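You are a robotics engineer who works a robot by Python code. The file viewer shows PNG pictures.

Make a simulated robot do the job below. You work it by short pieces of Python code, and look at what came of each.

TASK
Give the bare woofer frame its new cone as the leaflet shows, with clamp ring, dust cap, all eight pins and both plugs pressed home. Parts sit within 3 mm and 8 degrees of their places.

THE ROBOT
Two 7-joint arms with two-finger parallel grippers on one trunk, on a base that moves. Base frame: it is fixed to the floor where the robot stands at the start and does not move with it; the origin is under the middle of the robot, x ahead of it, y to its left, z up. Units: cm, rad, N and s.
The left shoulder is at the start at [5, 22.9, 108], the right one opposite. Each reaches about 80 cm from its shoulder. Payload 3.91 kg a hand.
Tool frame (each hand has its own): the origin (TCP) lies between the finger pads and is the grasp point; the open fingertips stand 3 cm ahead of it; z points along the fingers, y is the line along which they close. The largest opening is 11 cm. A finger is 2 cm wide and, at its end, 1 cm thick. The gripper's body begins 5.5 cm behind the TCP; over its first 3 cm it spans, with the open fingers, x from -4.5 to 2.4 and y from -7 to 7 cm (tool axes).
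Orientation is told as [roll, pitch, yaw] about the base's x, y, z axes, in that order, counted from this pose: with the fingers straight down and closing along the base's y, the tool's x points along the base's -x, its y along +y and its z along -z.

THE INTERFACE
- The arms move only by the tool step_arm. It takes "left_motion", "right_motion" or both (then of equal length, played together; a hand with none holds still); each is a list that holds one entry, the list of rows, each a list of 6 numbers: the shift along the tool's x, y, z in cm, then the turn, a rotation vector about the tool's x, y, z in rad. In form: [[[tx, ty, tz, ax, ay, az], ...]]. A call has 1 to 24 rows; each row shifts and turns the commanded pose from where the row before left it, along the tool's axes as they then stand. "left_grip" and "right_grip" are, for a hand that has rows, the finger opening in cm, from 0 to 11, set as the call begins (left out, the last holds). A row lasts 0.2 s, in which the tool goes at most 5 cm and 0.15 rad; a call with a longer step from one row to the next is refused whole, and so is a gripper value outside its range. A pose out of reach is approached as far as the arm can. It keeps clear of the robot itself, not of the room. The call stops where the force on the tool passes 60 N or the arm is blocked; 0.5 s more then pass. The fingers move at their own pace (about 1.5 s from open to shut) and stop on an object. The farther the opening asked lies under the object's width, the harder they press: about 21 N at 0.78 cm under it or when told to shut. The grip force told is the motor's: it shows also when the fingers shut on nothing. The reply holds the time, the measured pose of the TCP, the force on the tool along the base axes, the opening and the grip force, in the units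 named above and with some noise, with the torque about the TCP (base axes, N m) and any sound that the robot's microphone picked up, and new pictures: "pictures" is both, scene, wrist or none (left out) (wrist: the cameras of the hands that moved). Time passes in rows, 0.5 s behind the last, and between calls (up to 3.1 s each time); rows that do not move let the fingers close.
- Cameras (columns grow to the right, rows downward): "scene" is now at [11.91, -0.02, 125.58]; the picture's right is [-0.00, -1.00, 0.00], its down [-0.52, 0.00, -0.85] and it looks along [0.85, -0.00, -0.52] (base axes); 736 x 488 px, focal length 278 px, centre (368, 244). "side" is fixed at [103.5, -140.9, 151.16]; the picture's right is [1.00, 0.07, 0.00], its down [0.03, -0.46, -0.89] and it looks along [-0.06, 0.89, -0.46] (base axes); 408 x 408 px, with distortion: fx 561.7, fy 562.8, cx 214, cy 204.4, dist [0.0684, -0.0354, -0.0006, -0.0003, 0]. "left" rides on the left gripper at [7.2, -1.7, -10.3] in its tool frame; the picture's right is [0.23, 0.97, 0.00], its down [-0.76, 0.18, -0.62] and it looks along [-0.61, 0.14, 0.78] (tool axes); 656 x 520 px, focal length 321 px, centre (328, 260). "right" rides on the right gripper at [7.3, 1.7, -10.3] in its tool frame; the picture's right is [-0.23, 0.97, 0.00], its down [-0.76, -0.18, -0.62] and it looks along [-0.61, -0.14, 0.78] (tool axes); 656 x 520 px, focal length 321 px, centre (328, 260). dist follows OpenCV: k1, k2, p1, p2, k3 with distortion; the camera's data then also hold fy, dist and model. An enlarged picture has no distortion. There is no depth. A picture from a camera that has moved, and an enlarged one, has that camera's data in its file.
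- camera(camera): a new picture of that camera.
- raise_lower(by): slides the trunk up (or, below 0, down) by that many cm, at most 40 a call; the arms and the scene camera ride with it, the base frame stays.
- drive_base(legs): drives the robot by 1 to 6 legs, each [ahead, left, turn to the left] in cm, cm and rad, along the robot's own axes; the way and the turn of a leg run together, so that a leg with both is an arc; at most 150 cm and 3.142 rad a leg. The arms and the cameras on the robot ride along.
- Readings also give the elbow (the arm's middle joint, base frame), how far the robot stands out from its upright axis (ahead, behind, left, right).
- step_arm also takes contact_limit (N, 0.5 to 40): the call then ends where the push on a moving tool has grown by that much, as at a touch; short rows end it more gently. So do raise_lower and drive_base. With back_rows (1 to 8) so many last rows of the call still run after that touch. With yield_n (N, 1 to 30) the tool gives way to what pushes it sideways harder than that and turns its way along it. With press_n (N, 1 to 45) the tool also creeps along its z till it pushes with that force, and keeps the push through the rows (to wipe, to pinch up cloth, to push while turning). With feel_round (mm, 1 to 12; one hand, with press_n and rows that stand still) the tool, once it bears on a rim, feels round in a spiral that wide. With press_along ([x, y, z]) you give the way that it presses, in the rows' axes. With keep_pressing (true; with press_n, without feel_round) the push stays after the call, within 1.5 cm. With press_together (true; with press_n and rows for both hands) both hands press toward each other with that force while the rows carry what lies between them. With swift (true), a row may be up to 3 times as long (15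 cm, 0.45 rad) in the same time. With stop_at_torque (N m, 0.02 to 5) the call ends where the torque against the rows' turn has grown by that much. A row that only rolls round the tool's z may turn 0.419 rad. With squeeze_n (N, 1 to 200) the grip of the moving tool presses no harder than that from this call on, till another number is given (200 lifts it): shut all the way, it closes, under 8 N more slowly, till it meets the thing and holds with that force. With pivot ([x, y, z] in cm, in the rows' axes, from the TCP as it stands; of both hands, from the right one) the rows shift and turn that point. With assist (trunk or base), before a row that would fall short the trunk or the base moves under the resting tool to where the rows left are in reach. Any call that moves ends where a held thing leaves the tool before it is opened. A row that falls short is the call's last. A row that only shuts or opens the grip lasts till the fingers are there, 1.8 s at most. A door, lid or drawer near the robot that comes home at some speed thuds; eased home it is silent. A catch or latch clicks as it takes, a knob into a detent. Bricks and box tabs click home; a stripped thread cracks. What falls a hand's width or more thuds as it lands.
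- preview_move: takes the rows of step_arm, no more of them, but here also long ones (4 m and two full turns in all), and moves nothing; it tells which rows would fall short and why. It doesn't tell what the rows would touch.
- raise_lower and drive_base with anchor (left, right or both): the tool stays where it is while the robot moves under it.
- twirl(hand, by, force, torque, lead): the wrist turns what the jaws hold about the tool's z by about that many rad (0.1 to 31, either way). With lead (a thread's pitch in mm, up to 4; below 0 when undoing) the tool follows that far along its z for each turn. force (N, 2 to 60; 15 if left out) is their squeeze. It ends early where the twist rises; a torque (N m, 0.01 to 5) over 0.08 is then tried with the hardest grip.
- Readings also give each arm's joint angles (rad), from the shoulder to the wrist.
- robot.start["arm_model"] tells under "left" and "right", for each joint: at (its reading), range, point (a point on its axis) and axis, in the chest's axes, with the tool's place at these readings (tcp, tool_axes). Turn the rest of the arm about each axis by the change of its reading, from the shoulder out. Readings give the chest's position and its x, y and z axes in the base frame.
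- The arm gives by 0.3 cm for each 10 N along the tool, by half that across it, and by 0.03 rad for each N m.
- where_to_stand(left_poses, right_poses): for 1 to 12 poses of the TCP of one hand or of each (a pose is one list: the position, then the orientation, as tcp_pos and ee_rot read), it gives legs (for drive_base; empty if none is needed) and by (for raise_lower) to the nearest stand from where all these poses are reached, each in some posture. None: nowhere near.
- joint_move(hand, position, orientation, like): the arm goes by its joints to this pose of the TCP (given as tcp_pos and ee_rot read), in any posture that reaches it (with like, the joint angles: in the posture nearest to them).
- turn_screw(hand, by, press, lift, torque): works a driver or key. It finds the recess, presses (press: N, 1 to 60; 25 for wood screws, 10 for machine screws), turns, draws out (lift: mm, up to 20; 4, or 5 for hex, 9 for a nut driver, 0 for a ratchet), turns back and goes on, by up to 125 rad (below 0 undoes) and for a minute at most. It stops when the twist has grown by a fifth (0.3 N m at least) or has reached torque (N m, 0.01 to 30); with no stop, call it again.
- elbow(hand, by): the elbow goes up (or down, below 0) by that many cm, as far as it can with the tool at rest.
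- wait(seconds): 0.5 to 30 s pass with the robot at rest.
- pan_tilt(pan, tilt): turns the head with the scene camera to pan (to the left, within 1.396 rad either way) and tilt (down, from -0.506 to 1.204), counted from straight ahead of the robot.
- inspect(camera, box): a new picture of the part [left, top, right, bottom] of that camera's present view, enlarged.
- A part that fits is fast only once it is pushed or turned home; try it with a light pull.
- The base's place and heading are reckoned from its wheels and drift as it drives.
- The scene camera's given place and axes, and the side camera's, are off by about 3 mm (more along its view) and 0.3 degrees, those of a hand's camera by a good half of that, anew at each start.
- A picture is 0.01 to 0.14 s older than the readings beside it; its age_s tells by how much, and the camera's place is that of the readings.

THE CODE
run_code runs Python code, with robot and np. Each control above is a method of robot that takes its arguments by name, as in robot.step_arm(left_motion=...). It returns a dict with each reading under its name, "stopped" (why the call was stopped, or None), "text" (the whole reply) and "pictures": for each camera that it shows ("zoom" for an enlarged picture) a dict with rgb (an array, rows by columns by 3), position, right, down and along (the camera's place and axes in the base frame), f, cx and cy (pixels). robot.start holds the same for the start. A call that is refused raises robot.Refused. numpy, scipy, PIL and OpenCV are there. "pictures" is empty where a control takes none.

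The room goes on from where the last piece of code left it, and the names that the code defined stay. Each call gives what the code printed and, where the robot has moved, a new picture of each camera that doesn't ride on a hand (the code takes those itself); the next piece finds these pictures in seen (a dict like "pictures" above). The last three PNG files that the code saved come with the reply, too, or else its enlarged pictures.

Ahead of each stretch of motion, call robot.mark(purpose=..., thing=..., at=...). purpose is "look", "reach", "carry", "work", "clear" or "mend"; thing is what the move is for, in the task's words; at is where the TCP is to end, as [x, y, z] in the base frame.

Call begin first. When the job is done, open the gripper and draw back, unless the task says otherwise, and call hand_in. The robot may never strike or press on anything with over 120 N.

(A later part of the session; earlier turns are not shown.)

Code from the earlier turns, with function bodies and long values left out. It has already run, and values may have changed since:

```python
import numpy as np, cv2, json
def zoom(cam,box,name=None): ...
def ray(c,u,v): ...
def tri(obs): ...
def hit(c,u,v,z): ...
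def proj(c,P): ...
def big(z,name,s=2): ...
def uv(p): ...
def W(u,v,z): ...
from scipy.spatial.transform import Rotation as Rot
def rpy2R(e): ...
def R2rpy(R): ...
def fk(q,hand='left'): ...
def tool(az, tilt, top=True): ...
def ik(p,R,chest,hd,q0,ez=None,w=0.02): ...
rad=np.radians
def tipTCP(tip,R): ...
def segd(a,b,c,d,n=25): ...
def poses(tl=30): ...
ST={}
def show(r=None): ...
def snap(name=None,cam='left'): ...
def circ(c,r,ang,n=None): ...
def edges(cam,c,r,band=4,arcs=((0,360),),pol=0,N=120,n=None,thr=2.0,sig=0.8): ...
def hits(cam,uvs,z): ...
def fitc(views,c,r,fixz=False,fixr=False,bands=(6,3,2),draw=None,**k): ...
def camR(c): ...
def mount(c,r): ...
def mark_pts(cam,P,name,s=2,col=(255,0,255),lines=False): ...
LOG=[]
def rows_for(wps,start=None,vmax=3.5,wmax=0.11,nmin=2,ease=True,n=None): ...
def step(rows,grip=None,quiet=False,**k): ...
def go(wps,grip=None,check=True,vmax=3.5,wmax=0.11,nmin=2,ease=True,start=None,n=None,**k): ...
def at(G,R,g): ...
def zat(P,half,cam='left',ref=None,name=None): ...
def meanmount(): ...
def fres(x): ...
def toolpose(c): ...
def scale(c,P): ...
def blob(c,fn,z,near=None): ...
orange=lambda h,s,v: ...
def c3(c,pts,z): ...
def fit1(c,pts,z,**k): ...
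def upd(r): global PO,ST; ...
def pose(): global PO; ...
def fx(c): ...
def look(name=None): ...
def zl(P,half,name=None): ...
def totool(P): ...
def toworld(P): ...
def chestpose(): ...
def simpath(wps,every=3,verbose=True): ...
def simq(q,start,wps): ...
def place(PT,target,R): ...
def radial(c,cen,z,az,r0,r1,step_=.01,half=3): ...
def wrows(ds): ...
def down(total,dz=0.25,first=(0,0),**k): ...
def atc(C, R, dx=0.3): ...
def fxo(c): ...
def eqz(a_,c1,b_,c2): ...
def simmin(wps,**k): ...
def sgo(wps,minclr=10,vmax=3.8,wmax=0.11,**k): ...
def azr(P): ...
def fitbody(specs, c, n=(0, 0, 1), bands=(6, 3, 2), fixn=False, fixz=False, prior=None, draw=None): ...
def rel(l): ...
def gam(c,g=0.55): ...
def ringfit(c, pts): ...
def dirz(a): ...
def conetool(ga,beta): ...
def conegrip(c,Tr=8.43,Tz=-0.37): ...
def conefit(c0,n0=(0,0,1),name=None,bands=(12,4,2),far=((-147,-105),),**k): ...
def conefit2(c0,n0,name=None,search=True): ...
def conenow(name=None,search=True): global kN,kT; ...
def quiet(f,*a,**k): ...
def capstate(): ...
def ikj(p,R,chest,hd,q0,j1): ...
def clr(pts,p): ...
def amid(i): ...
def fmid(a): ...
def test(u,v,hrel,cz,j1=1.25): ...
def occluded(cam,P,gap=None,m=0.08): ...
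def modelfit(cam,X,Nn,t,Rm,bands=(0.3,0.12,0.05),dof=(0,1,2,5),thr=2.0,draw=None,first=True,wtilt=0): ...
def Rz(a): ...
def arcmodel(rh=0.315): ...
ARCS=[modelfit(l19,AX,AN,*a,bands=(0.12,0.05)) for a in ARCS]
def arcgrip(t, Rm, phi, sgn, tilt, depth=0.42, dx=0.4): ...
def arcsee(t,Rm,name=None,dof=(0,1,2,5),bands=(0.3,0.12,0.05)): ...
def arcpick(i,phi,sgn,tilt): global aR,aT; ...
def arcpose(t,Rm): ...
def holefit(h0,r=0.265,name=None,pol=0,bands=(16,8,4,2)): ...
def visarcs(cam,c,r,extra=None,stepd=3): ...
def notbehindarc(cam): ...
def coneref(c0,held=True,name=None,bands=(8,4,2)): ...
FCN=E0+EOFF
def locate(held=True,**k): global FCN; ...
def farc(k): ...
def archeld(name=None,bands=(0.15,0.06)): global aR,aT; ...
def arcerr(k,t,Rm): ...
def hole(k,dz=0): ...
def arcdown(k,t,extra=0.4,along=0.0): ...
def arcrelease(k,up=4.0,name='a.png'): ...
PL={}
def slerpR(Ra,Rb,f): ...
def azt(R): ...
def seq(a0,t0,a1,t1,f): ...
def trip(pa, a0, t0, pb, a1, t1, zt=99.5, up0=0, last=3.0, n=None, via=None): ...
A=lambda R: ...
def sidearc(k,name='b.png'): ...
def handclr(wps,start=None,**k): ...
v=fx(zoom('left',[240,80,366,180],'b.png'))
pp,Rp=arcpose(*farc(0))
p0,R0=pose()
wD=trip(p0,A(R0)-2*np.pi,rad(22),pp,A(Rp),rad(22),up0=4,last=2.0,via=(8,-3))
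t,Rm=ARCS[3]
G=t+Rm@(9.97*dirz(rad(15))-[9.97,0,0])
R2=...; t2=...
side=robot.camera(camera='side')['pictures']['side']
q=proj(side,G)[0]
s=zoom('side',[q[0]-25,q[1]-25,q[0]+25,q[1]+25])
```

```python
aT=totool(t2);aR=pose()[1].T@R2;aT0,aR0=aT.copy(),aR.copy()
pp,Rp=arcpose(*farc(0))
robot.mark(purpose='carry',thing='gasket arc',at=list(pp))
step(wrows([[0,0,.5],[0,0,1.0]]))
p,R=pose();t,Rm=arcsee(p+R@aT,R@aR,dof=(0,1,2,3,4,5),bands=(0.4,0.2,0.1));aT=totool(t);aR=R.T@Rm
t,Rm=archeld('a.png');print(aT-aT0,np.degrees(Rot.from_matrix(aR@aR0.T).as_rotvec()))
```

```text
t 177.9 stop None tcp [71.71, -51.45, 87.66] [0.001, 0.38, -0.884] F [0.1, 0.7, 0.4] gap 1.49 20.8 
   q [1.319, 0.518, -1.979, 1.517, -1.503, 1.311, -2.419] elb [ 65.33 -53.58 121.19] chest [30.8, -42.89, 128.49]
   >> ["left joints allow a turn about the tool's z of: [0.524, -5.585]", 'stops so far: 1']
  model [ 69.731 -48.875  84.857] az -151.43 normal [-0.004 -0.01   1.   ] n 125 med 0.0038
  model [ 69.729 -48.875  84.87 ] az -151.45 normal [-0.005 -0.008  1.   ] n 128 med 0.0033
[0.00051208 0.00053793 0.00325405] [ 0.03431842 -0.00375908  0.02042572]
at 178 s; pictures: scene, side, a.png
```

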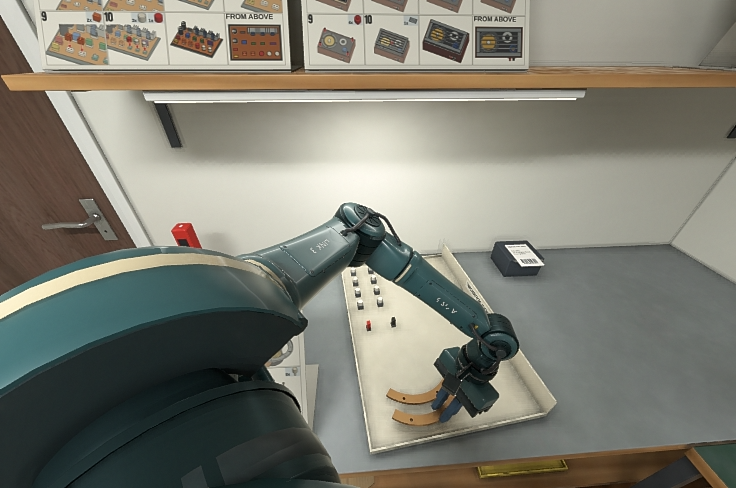

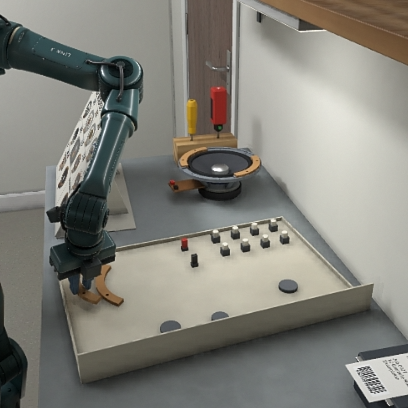

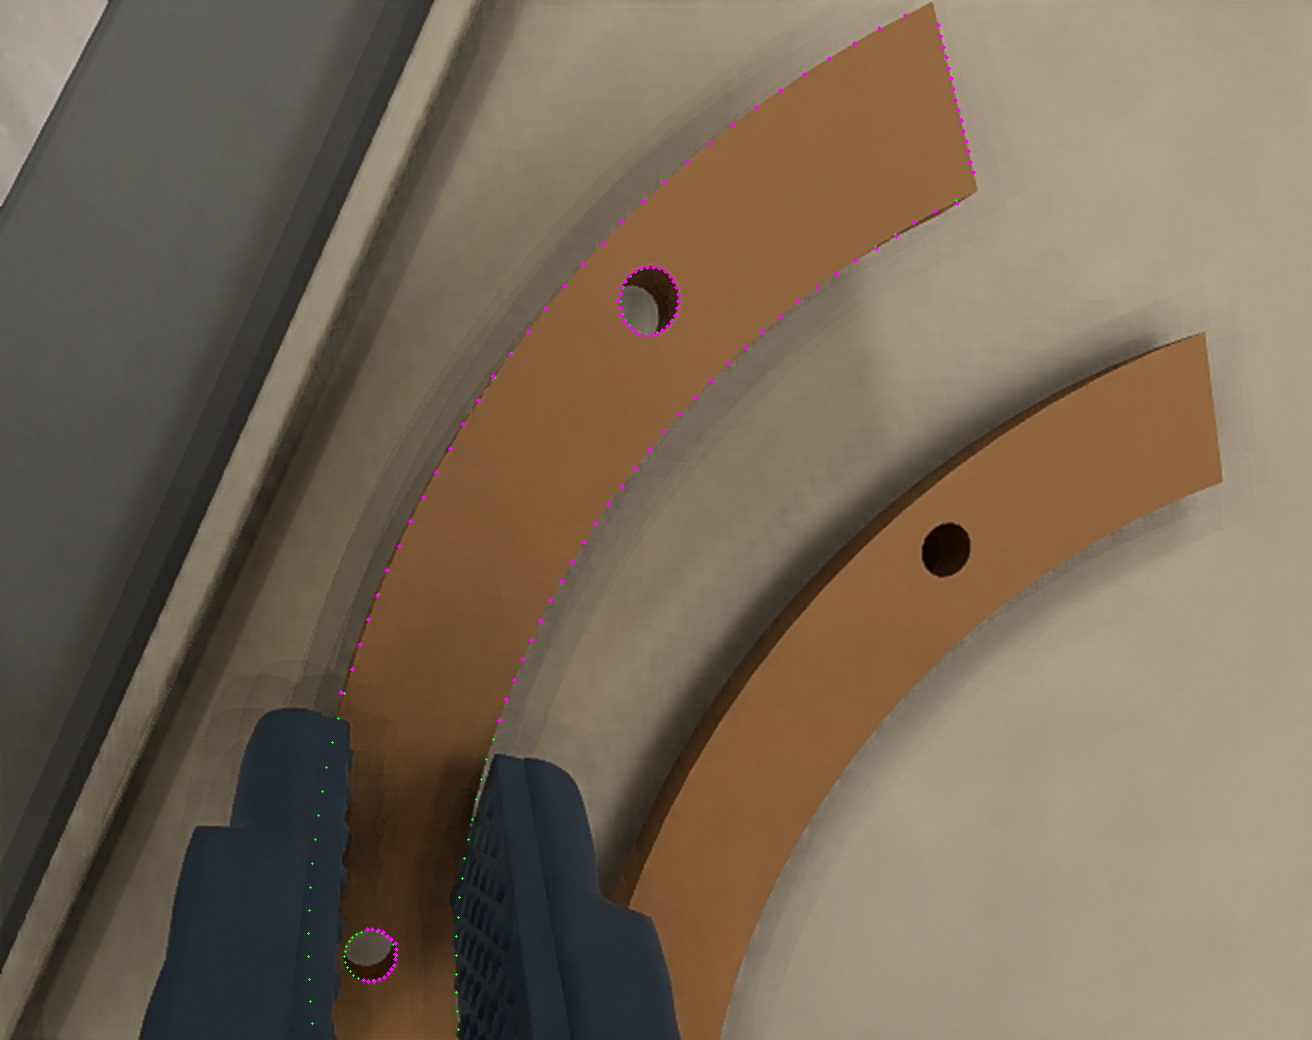

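```python
pp,Rp=arcpose(*farc(0));p0,R0=pose()
wD=trip(p0,A(R0)-2*np.pi,rad(22),pp,A(Rp),rad(22),up0=2.5,last=2.0,via=(8,-3));wD[-1]=(wD[-1][0],Rp)
handclr(wD)
sgo(wD,vmax=4.0,wmax=.13)
locate(name='b.png');t,Rm=archeld('a.png',bands=(0.3,0.15,0.06));arcerr(0,t,Rm);look('l.png');print(FCN)
```

```text
hand clearance: leaflet 11.5, drivers 6.1, deepest u 99.3
  sim err 0.00 clr 14.6 dmax 58.1 rows 37 q [ 1.35  1.63 -2.14  0.76 -0.64  0.77 -0.77]
t 186.3 stop None tcp [96.55, 9.79, 96.34] [-0.011, 0.378, 2.969] F [0.0, -1.0, 0.1] gap 1.49 20.9 
   q [1.178, 1.635, -1.977, 0.78, -0.635, 0.761, -0.768] elb [ 62.23 -21.22 127.53] chest [30.76, -42.89, 128.2]
   >> ["left joints allow a turn about the tool's z of: [2.269, -3.665]", 'stops so far: 1']
  body [96.314 -0.054 90.639] normal [0. 0. 1.] n [138] med 0.0042
  model [99.804  9.196 93.567] az 69.68 normal [-0.006 -0.006  1.   ] n 127 med 0.0056
  hole errors (radial, along, up): [array([-0.085, -0.062,  1.908]), array([-0.075, -0.062,  1.877])]
[96.3221077  -0.06138056 90.86911877]
at 186 s; pictures: scene, side, b.png, a.png, l.png
```

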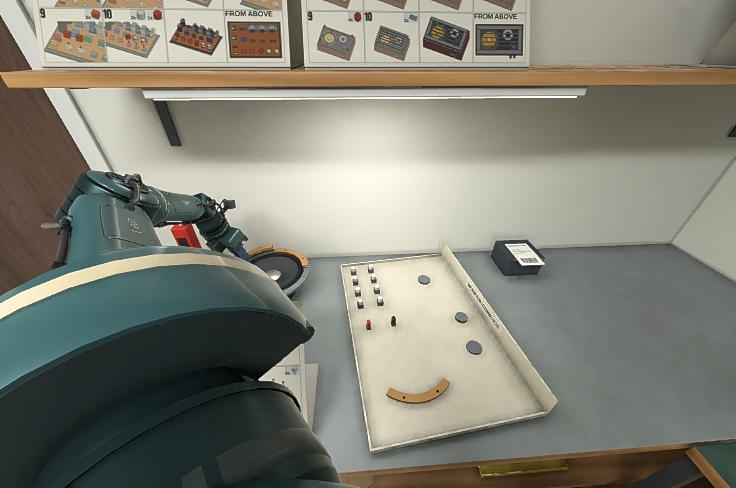

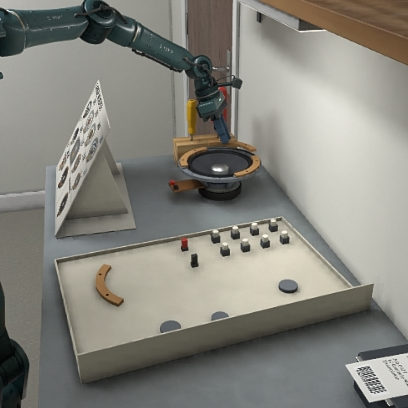

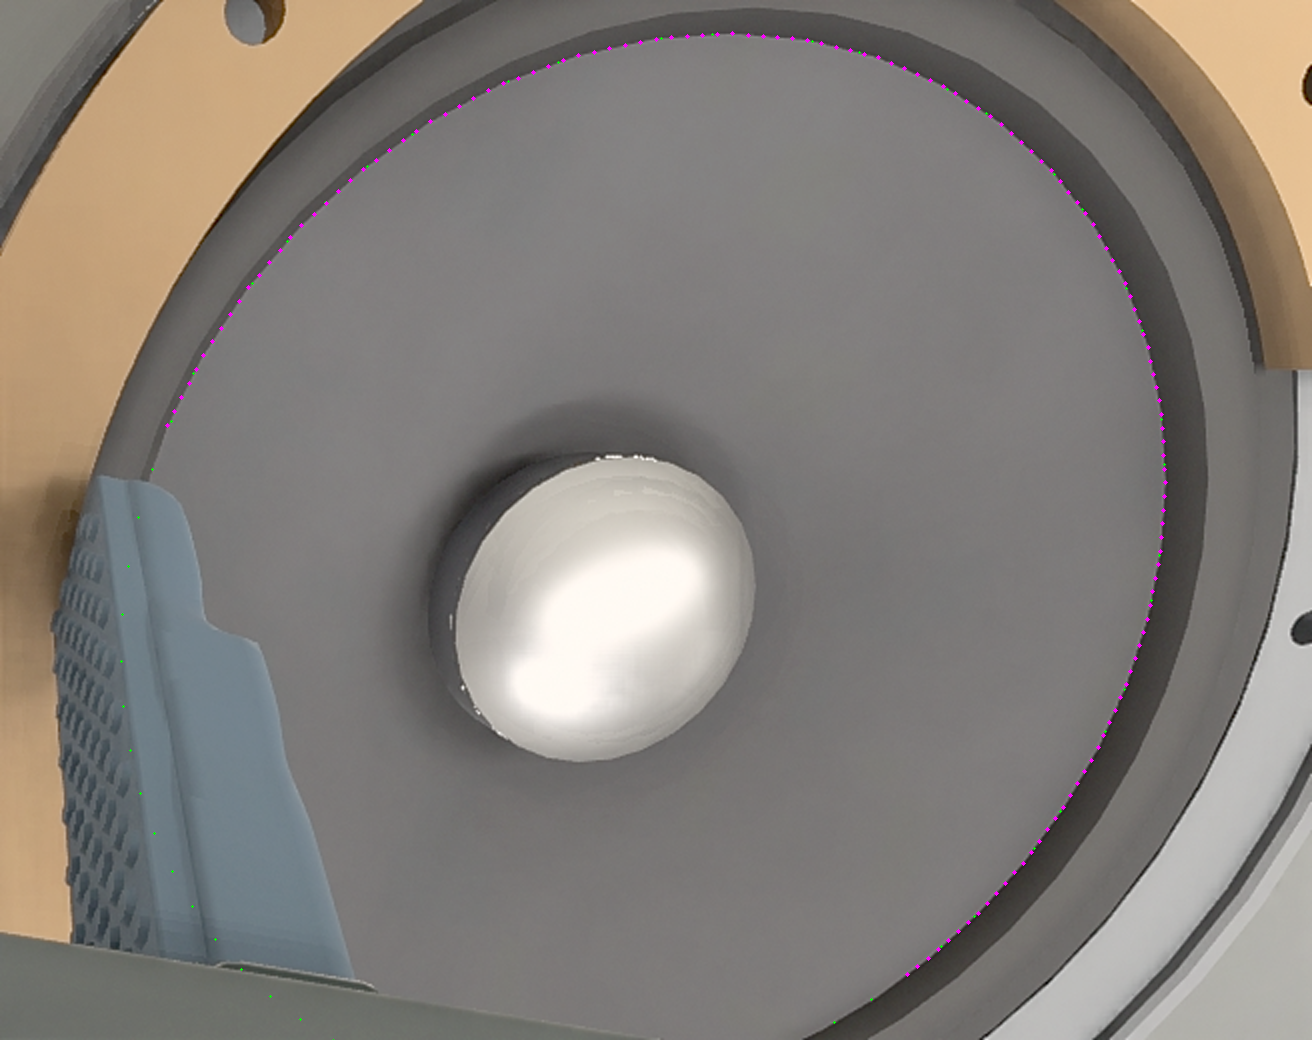

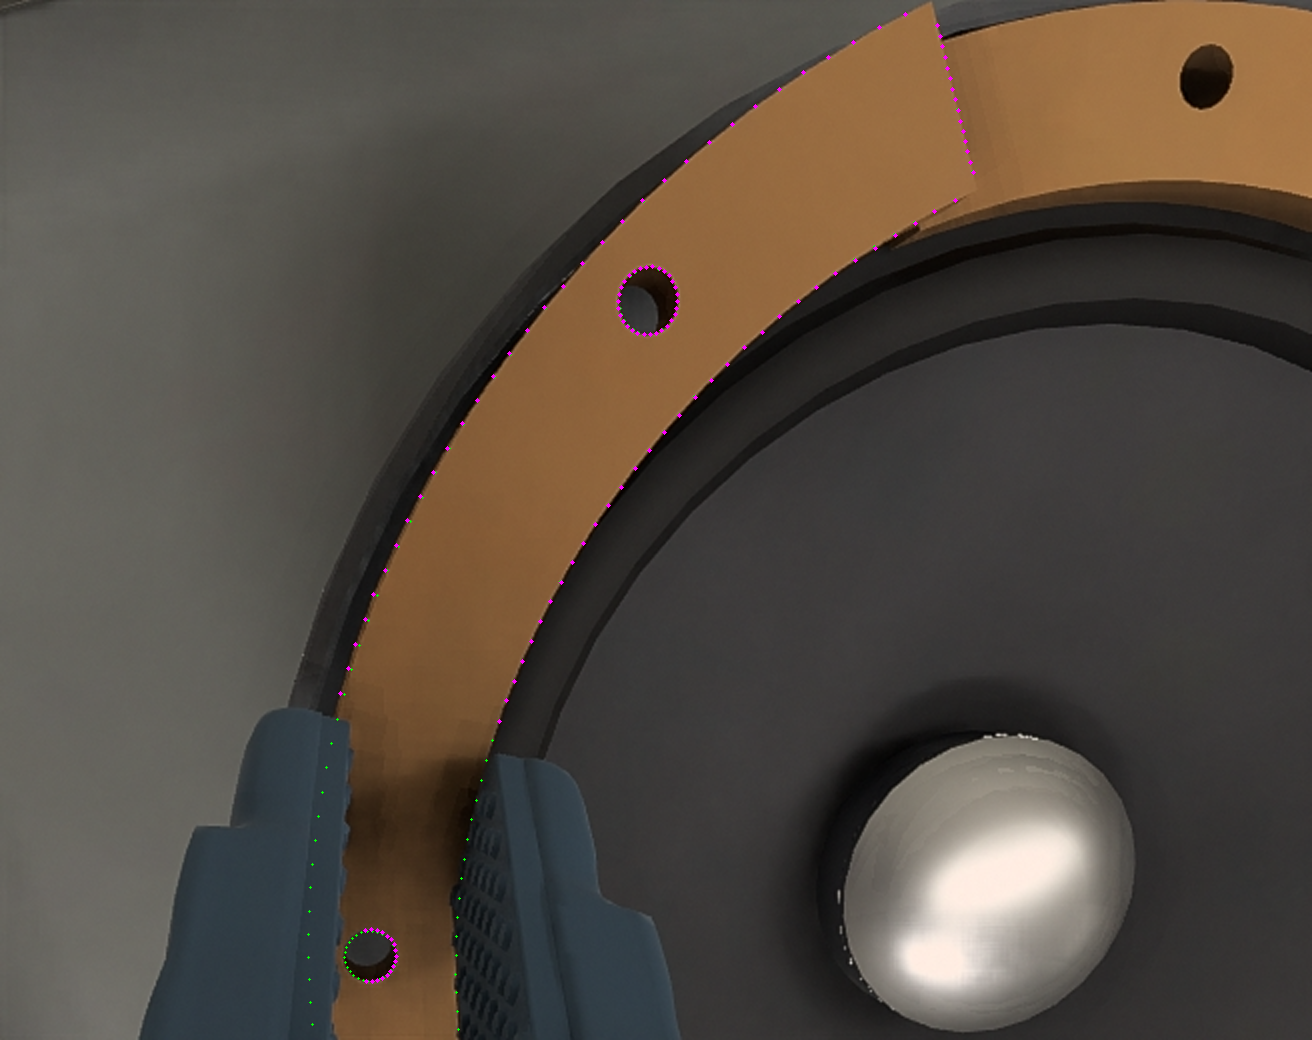

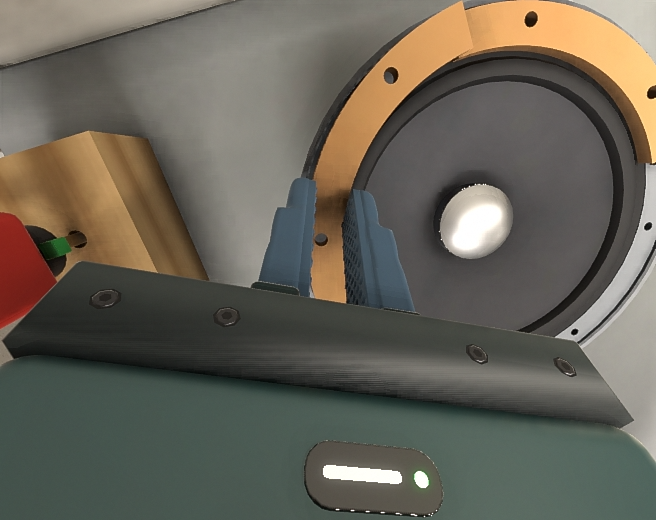

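```python
pp,Rp=arcpose(*farc(0))
go([(pp+[0,0,0.6],Rp)],vmax=0.8)
locate();t,Rm=archeld('a.png');arcerr(0,t,Rm)
for k,dz,r_ in [(0,.8,.318),(7,.8,.318),(6,0,.265),(5,0,.265)]:
    try:
        h=holefit(hole(k,dz),r_);print(k,h,np.degrees(np.arctan2(*(np.array(h[0] if isinstance(h,tuple) else h)-FCN)[[1,0]]))-45*k)
    except Exception as e: print(k,e)
```

```text
t 187.9 stop None tcp [96.52, 9.79, 94.9] [-0.006, 0.368, 2.97] F [-0.4, 0.2, 0.6] gap 1.49 21.5 
   q [1.141, 1.587, -2.042, 0.723, -0.497, 0.754, -0.84] elb [ 62.74 -22.2  126.71] chest [30.76, -42.89, 128.2]
   >> ["left joints allow a turn about the tool's z of: [2.094, -3.84]", 'stops so far: 1']
  body [96.274  0.002 90.629] normal [0. 0. 1.] n [136] med 0.0037
  model [99.728  9.321 92.112] az 69.6 normal [-0.002 -0.003  1.   ] n 127 med 0.0054
  hole errors (radial, along, up): [array([-0.039, -0.004,  0.454]), array([-0.018, -0.004,  0.448])]
0 (array([106.37750678,   0.43361861,  91.65919485]), np.float64(0.3251126843340246)) 2.4870771995083283
7 need at least one array to concatenate
6 need at least one array to concatenate
5 (array([89.39840769, -7.38287211, 90.85919485]), np.float64(0.2637937460461237)) -358.01621229715886
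at 188 s; pictures: scene, side, a.png
```

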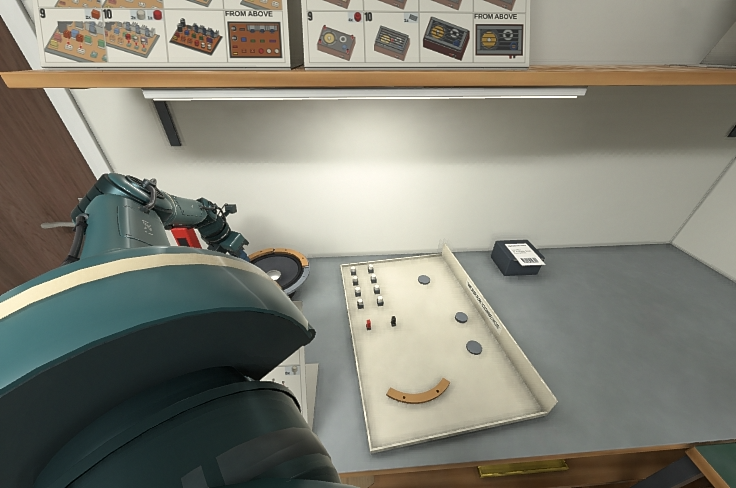

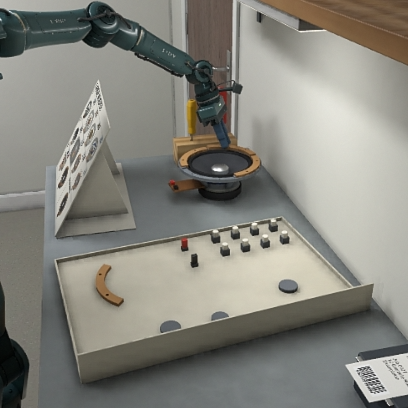

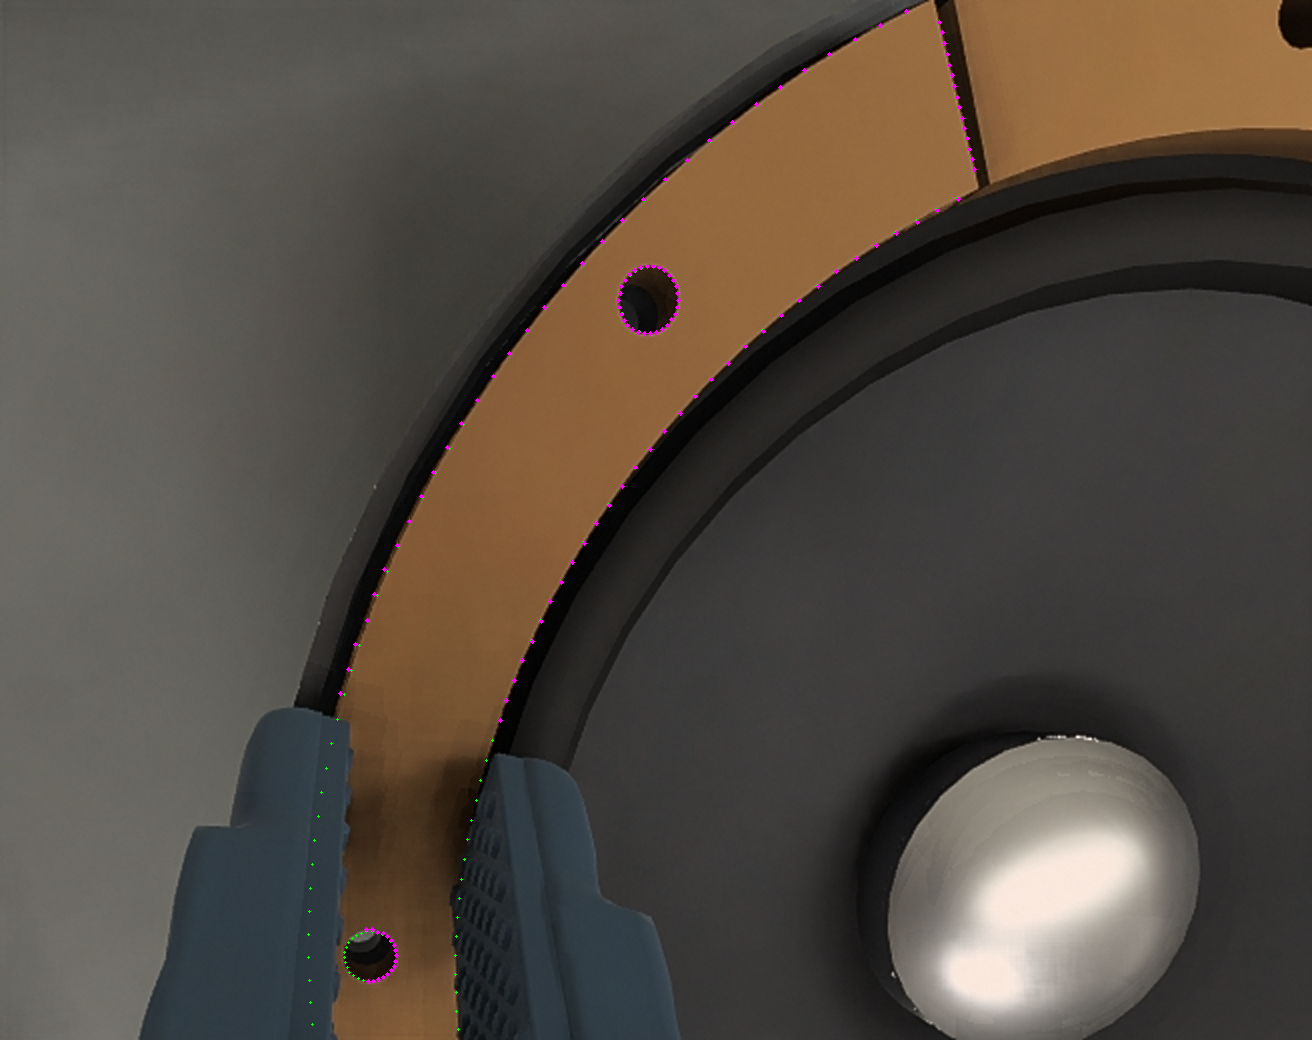

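```python
t,Rm=arcdown(0,t)
z=zl(hole(2,0.6),1.0,'b.png')
```

```text
t 189.8 stop stopped in row 7 (left hand): the force on the tool changed by as much as was asked; the commanded pose now lies on the row's line, as far along as the tool got tcp [96.48, 9.94, 94.45] [0.002, 0.373, 2.972] F [0.8, 0.5, -0.5] gap 1.49 21.2 
   q [1.119, 1.569, -2.061, 0.698, -0.426, 0.756, -0.878] elb [ 63.2  -22.74 126.62] chest [30.77, -42.9, 128.2]
   >> ["left joints allow a turn about the tool's z of: [2.094, -3.84]", 'stops so far: 1', "stopped in row 7 (left hand): the force on the tool changed by as much as was asked; the commanded pose now lies on the row's line, as far along as the tool got"]
  body [96.265 -0.022 90.601] normal [0. 0. 1.] n [134] med 0.0042
  model [99.7    9.345 91.69 ] az 69.64 normal [-0.003  0.006  1.   ] n 127 med 0.006
  hole errors (radial, along, up): [array([0.004, 0.031, 0.081]), array([0.018, 0.031, 0.042])]
at 190 s; pictures: scene, side, a.png, b.png
```

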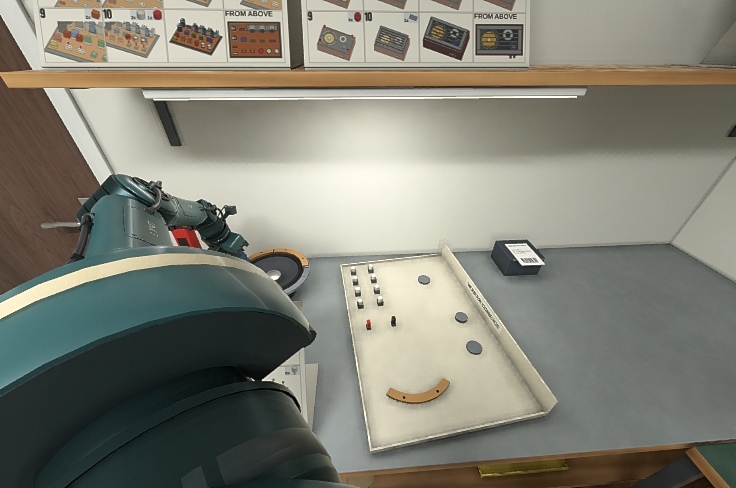

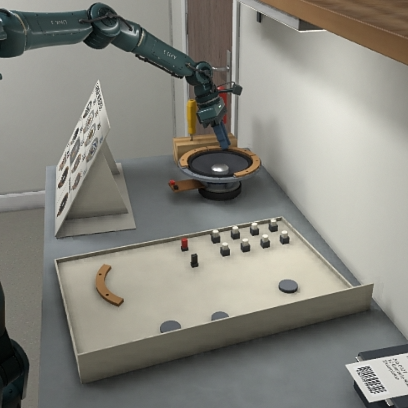

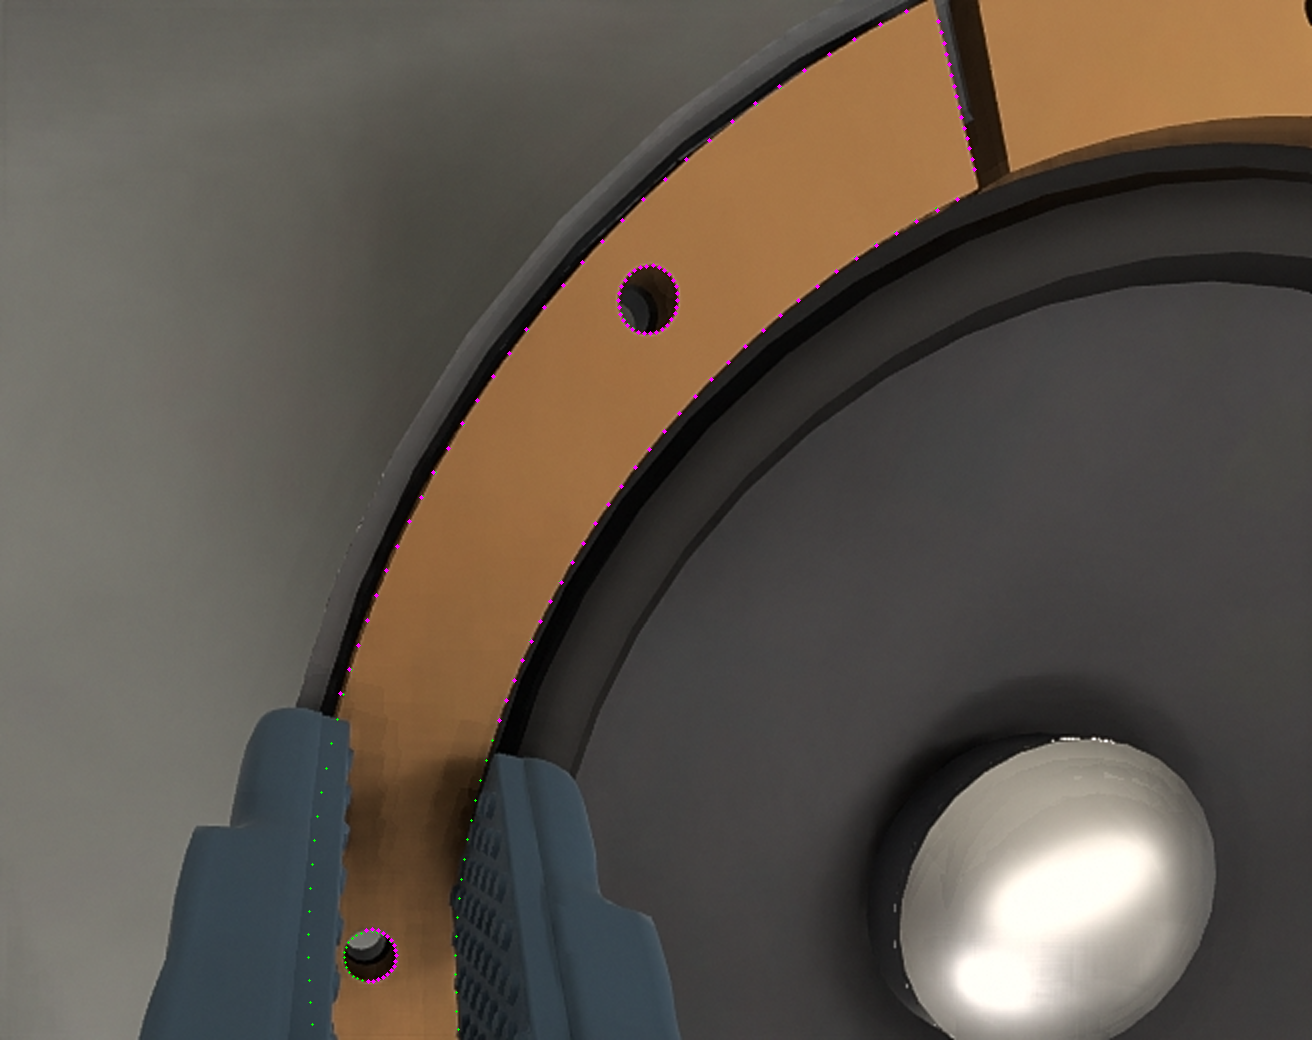

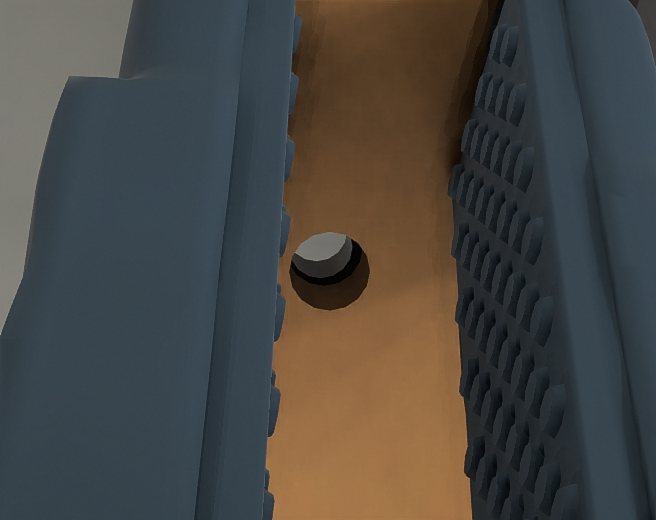

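```python
PL[0]=arcrelease(0);sidearc(0)
p0,R0=pose();pg2,Rg2=arcgrip(*ARCS[2],0,1,0)
wE=trip(p0,A(R0),azt(R0)[1],pg2,A(Rg2),0,via=(5,-2));handclr(wE);simmin(wE);print(ST['left_joint angles'])
```

```text
body [96.302 -0.004 90.544] normal [0. 0. 1.] n [146] med 0.0042
  model [99.755  9.347 91.596] az 69.65 normal [0.003 0.008 1.   ] n 198 med 0.0056
  hole errors (radial, along, up): [array([-0.005,  0.008,  0.025]), array([0.009, 0.008, 0.029])]
  model [98.877  9.385 91.906] az 69.75 normal [0. 0. 1.] n 204 med 0.0058
  model [98.879  9.385 91.909] az 69.75 normal [-0.002 -0.003  1.   ] n 204 med 0.004
  vs expected [-0.043  0.     0.009]
  hand clearance: leaflet 7.8, drivers 6.9, deepest u 99.2
  sim err 0.00 clr 8.0 dmax 57.3 rows 23 q [ 1.06  0.9  -1.63  1.9  -2.04  1.26  0.56]
[1.187, 1.676, -1.881, 0.799, -0.752, 0.829, -0.716]
at 191 s; pictures: scene, side, a.png, b.png
```

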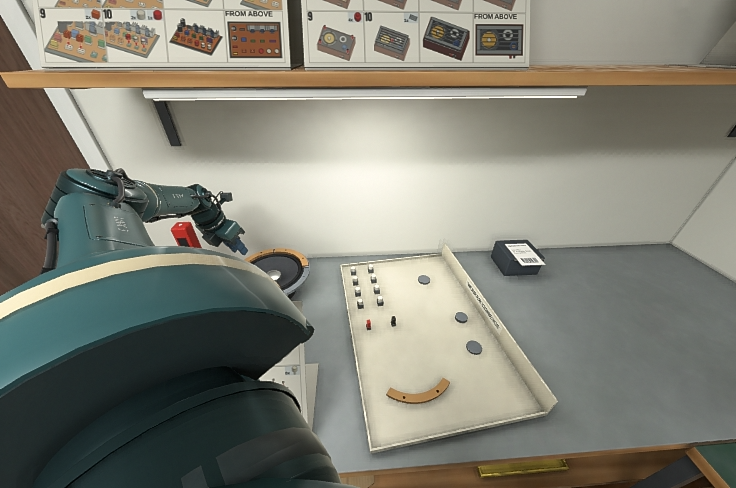

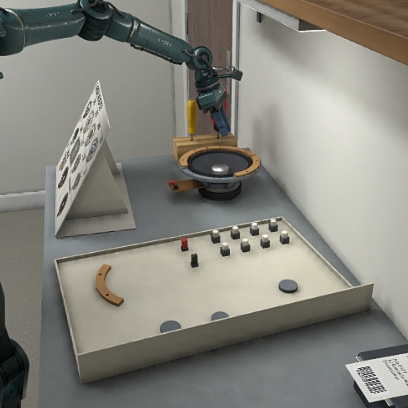

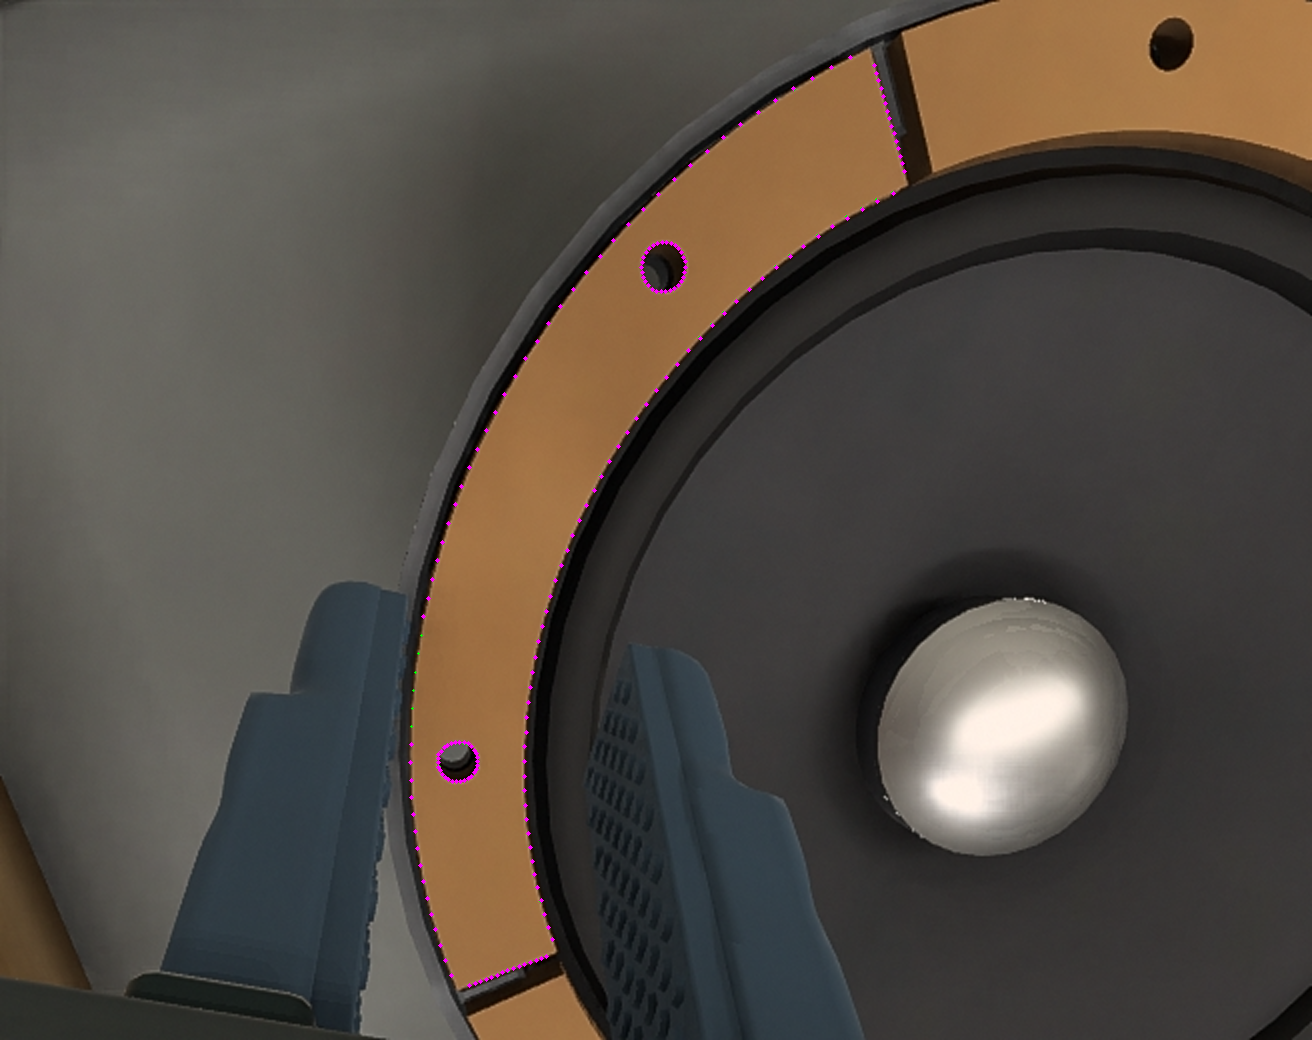

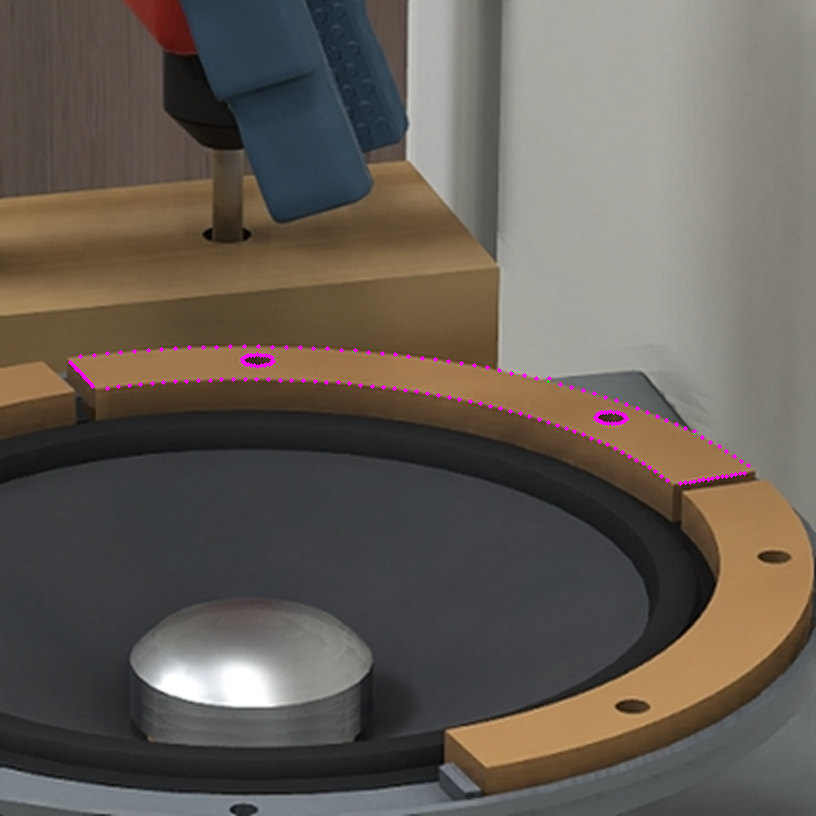

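```python
ch,hd=chestpose();q0=np.array(ST['left_joint angles'])
def simq(wps,q,start=None):
    rows,path=rows_for(wps,start=start);mc=99;me=0
    for p,R in path:
        q,e,pts=ik(p,R,ch,hd,q);me=max(me,e);mc=min(mc,clr(pts,p))
    return round(me,2),round(mc,1),q.round(2),uv(pts[3]).round(1)
for j1 in (1.19,1.35,1.5,1.65,1.8):
    q,e,pts=ikj(p0,R0,ch,hd,q0,j1);print(j1,q.round(2),uv(pts[3]).round(1),simq(wE+[(pg2,Rg2)],q))
for tl in (-8,-12):
    pgx,Rgx=arcgrip(*ARCS[2],0,1,rad(tl));w=trip(p0,A(R0),azt(R0)[1],pgx,A(Rgx),rad(tl),via=(6,-4));print(tl,simq(w+[(pgx,Rgx)],q0))
```

```text
1.19 [ 1.19  1.66 -1.89  0.78 -0.74  0.83 -0.72] [ 61.7 -20.6 128. ] (np.float64(0.0), np.float64(6.7), array([ 1.01,  0.86, -1.65,  1.83, -2.08,  1.2 ,  0.55]), array([ 66.5, -41.4, 116.6]))
1.35 [ 1.35  1.67 -2.01  0.78 -0.79  0.84 -0.71] [ 61.5 -20.4 127.7] (np.float64(0.0), np.float64(8.2), array([ 1.11,  0.85, -1.77,  1.83, -2.04,  1.14,  0.58]), array([ 67. , -42.4, 118.1]))
1.5 [ 1.5   1.68 -2.11  0.78 -0.85  0.86 -0.69] [ 61.4 -20.2 127.3] (np.float64(0.0), np.float64(9.4), array([ 1.19,  0.84, -1.88,  1.83, -2.01,  1.09,  0.61]), array([ 67.4, -43.3, 119.4]))
1.65 [ 1.65  1.69 -2.21  0.78 -0.91  0.87 -0.67] [ 61.2 -20.  126.8] (np.float64(0.0), np.float64(10.6), array([ 1.27,  0.82, -1.98,  1.83, -1.99,  1.04,  0.64]), array([ 67.6, -44.2, 120.7]))
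1.8 [ 1.8   1.71 -2.3   0.78 -0.98  0.89 -0.65] [ 60.9 -19.7 126.3] (np.float64(0.0), np.float64(11.6), array([ 1.33,  0.8 , -2.07,  1.83, -1.96,  0.99,  0.66]), array([ 67.7, -45.2, 121.9]))
-8 (np.float64(0.0), np.float64(7.9), array([ 1.06,  0.79, -1.68,  1.75, -1.96,  1.31,  0.51]), array([ 66.3, -43.8, 116.6]))
-12 (np.float64(0.0), np.float64(7.9), array([ 1.07,  0.75, -1.68,  1.69, -1.91,  1.37,  0.49]), array([ 66.1, -45.1, 116.5]))
at 191 s; pictures: none, as the robot has not moved
```

```python
robot.mark(purpose='reach',thing='gasket arc',at=list(pg2))
wE=trip(p0,A(R0),azt(R0)[1],pg2,A(Rg2),0,via=(8,-5),last=9);handclr(wE)
sgo(wE,grip=2.9,vmax=4.2,wmax=.13,minclr=10)
ch,hd=chestpose();q0=np.array(ST['left_joint angles']);p0,R0=pose()
for j1 in (q0[0],1.3,1.4,1.5,1.6):
    q,e,pts=ikj(p0,R0,ch,hd,q0,j1);print(j1,q.round(2),uv(pts[3]).round(1),simq([(pg2,Rg2)],q))
```

```text
hand clearance: leaflet 11.6, drivers 7.1, deepest u 99.4
  sim err 0.00 clr 11.5 dmax 57.3 rows 19 q [ 1.22  0.95 -1.64  2.02 -1.92  1.34  0.58]
t 195.6 stop None tcp [74.2, -47.31, 94.55] [-0.002, 0.002, 1.989] F [0.4, 0.0, -0.4] gap 2.9 0.1 
   q [1.171, 0.944, -1.595, 2.016, -1.943, 1.363, 0.579] elb [ 68.   -40.53 120.61] chest [30.93, -42.91, 128.2]
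   >> ["left joints allow a turn about the tool's z of: [3.665, -2.443]", 'stops so far: 1']
1.171 [ 1.17  0.94 -1.59  2.02 -1.94  1.36  0.58] [ 67.9 -40.4 120.4] (np.float64(0.0), np.float64(7.0), array([ 1.03,  0.86, -1.67,  1.84, -2.08,  1.19,  0.56]), array([ 66.7, -41.6, 116.8]))
1.3 [ 1.3   0.94 -1.75  2.02 -1.9   1.29  0.61] [ 68.4 -41.2 122.5] (np.float64(0.0), np.float64(8.7), array([ 1.14,  0.85, -1.82,  1.84, -2.04,  1.12,  0.6 ]), array([ 67.3, -42.8, 118.6]))
1.4 [ 1.4   0.92 -1.87  2.02 -1.87  1.23  0.63] [ 68.6 -42.  124.2] (np.float64(0.0), np.float64(10.1), array([ 1.23,  0.83, -1.94,  1.84, -2.  ,  1.06,  0.63]), array([ 67.6, -43.8, 120.1]))
1.5 [ 1.5   0.9  -1.99  2.02 -1.84  1.16  0.65] [ 68.7 -42.8 125.9] (np.float64(0.0), np.float64(11.4), array([ 1.32,  0.8 , -2.05,  1.84, -1.97,  1.  ,  0.66]), array([ 67.9, -45. , 121.6]))
1.6 [ 1.6   0.86 -2.12  2.02 -1.8   1.09  0.67] [ 68.7 -43.8 127.8] (np.float64(0.0), np.float64(12.9), array([ 1.4 ,  0.77, -2.17,  1.84, -1.94,  0.93,  0.69]), array([ 67.9, -46.4, 123.2]))
at 196 s; pictures: scene, side
```

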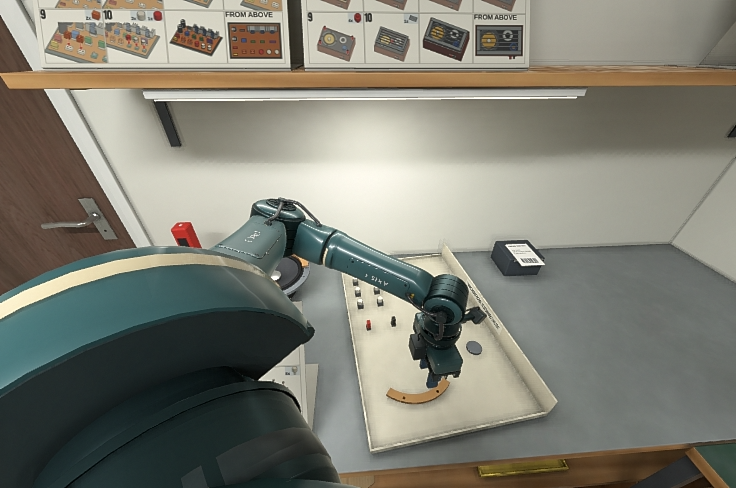

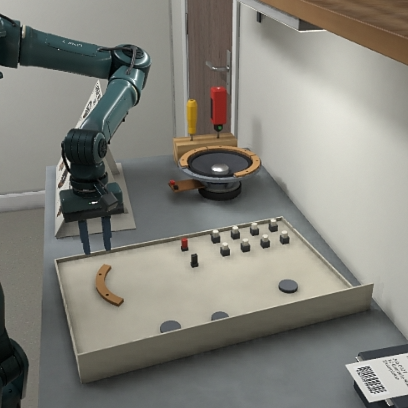

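```python
r=upd(robot.elbow(hand='left',by=6));show(r)
ARCS[2]=arcsee(*ARCS[2]);pg2,Rg2=arcgrip(*ARCS[2],0,1,0)
sgo([(pg2+[0,0,2.5],Rg2)],vmax=2.5)
simmin([(pg2,Rg2)])
arcpick(2,0,1,0)
```

```text
t 196.9 stop None tcp [74.18, -47.33, 94.52] [-0.002, 0.002, 1.989] F [-0.1, 0.3, 0.5] gap 2.9 0.0 
   q [1.566, 0.883, -2.066, 2.021, -1.81, 1.127, 0.658] elb [ 68.58 -43.13 126.82] chest [30.95, -42.97, 127.98]
   >> ['stops so far: 1']
  model [ 74.086 -47.083  83.187] az -155.91 normal [0. 0. 1.] n 164 med 0.0037
  sim err 0.00 clr 13.1 dmax 38.6 rows 4 q [ 1.43  0.82 -2.11  1.9  -1.92  1.01  0.68]
t 198.6 stop None tcp [74.03, -47.1, 88.42] [-0.005, -0.003, 1.99] F [-0.8, 0.3, 0.9] gap 2.9 0.1 
   q [1.422, 0.827, -2.093, 1.908, -1.918, 1.025, 0.672] elb [ 68.21 -44.82 123.65] chest [30.95, -42.98, 127.98]
   >> ["left joints allow a turn about the tool's z of: [3.665, -2.443]", 'stops so far: 1']
  sim err 0.00 clr 12.0 dmax 40.0 rows 2 q [ 1.36  0.79 -2.11  1.84 -1.95  0.97  0.68]
  model [ 74.015 -47.074  83.175] az -155.91 normal [0. 0. 1.] n 158 med 0.0039
t 199.6 stop None tcp [74.17, -47.12, 85.8] [0.006, -0.006, 1.992] F [0.0, 0.0, -0.1] gap 2.9 0.0 
   q [1.375, 0.787, -2.119, 1.836, -1.932, 0.965, 0.668] elb [ 68.   -45.77 122.61] chest [30.95, -42.98, 128.02]
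   >> ["left joints allow a turn about the tool's z of: [3.665, -2.443]", 'stops so far: 1']
t 200.8 stop None tcp [74.03, -47.15, 85.85] [0.006, -0.006, 1.992] F [0.6, 0.2, 2.2] gap 1.74 20.7 
   q [1.375, 0.787, -2.117, 1.84, -1.934, 0.965, 0.67] elb [ 68.   -45.77 122.61] chest [30.95, -42.98, 128.02]
   >> ["left joints allow a turn about the tool's z of: [3.665, -2.443]", 'stops so far: 1']
  model [ 74.064 -47.149  83.224] az -156.53 normal [-0.003  0.001  1.   ] n 97 med 0.0031
fingers under the top by 0.44
at 201 s; pictures: scene, side, a.png
```

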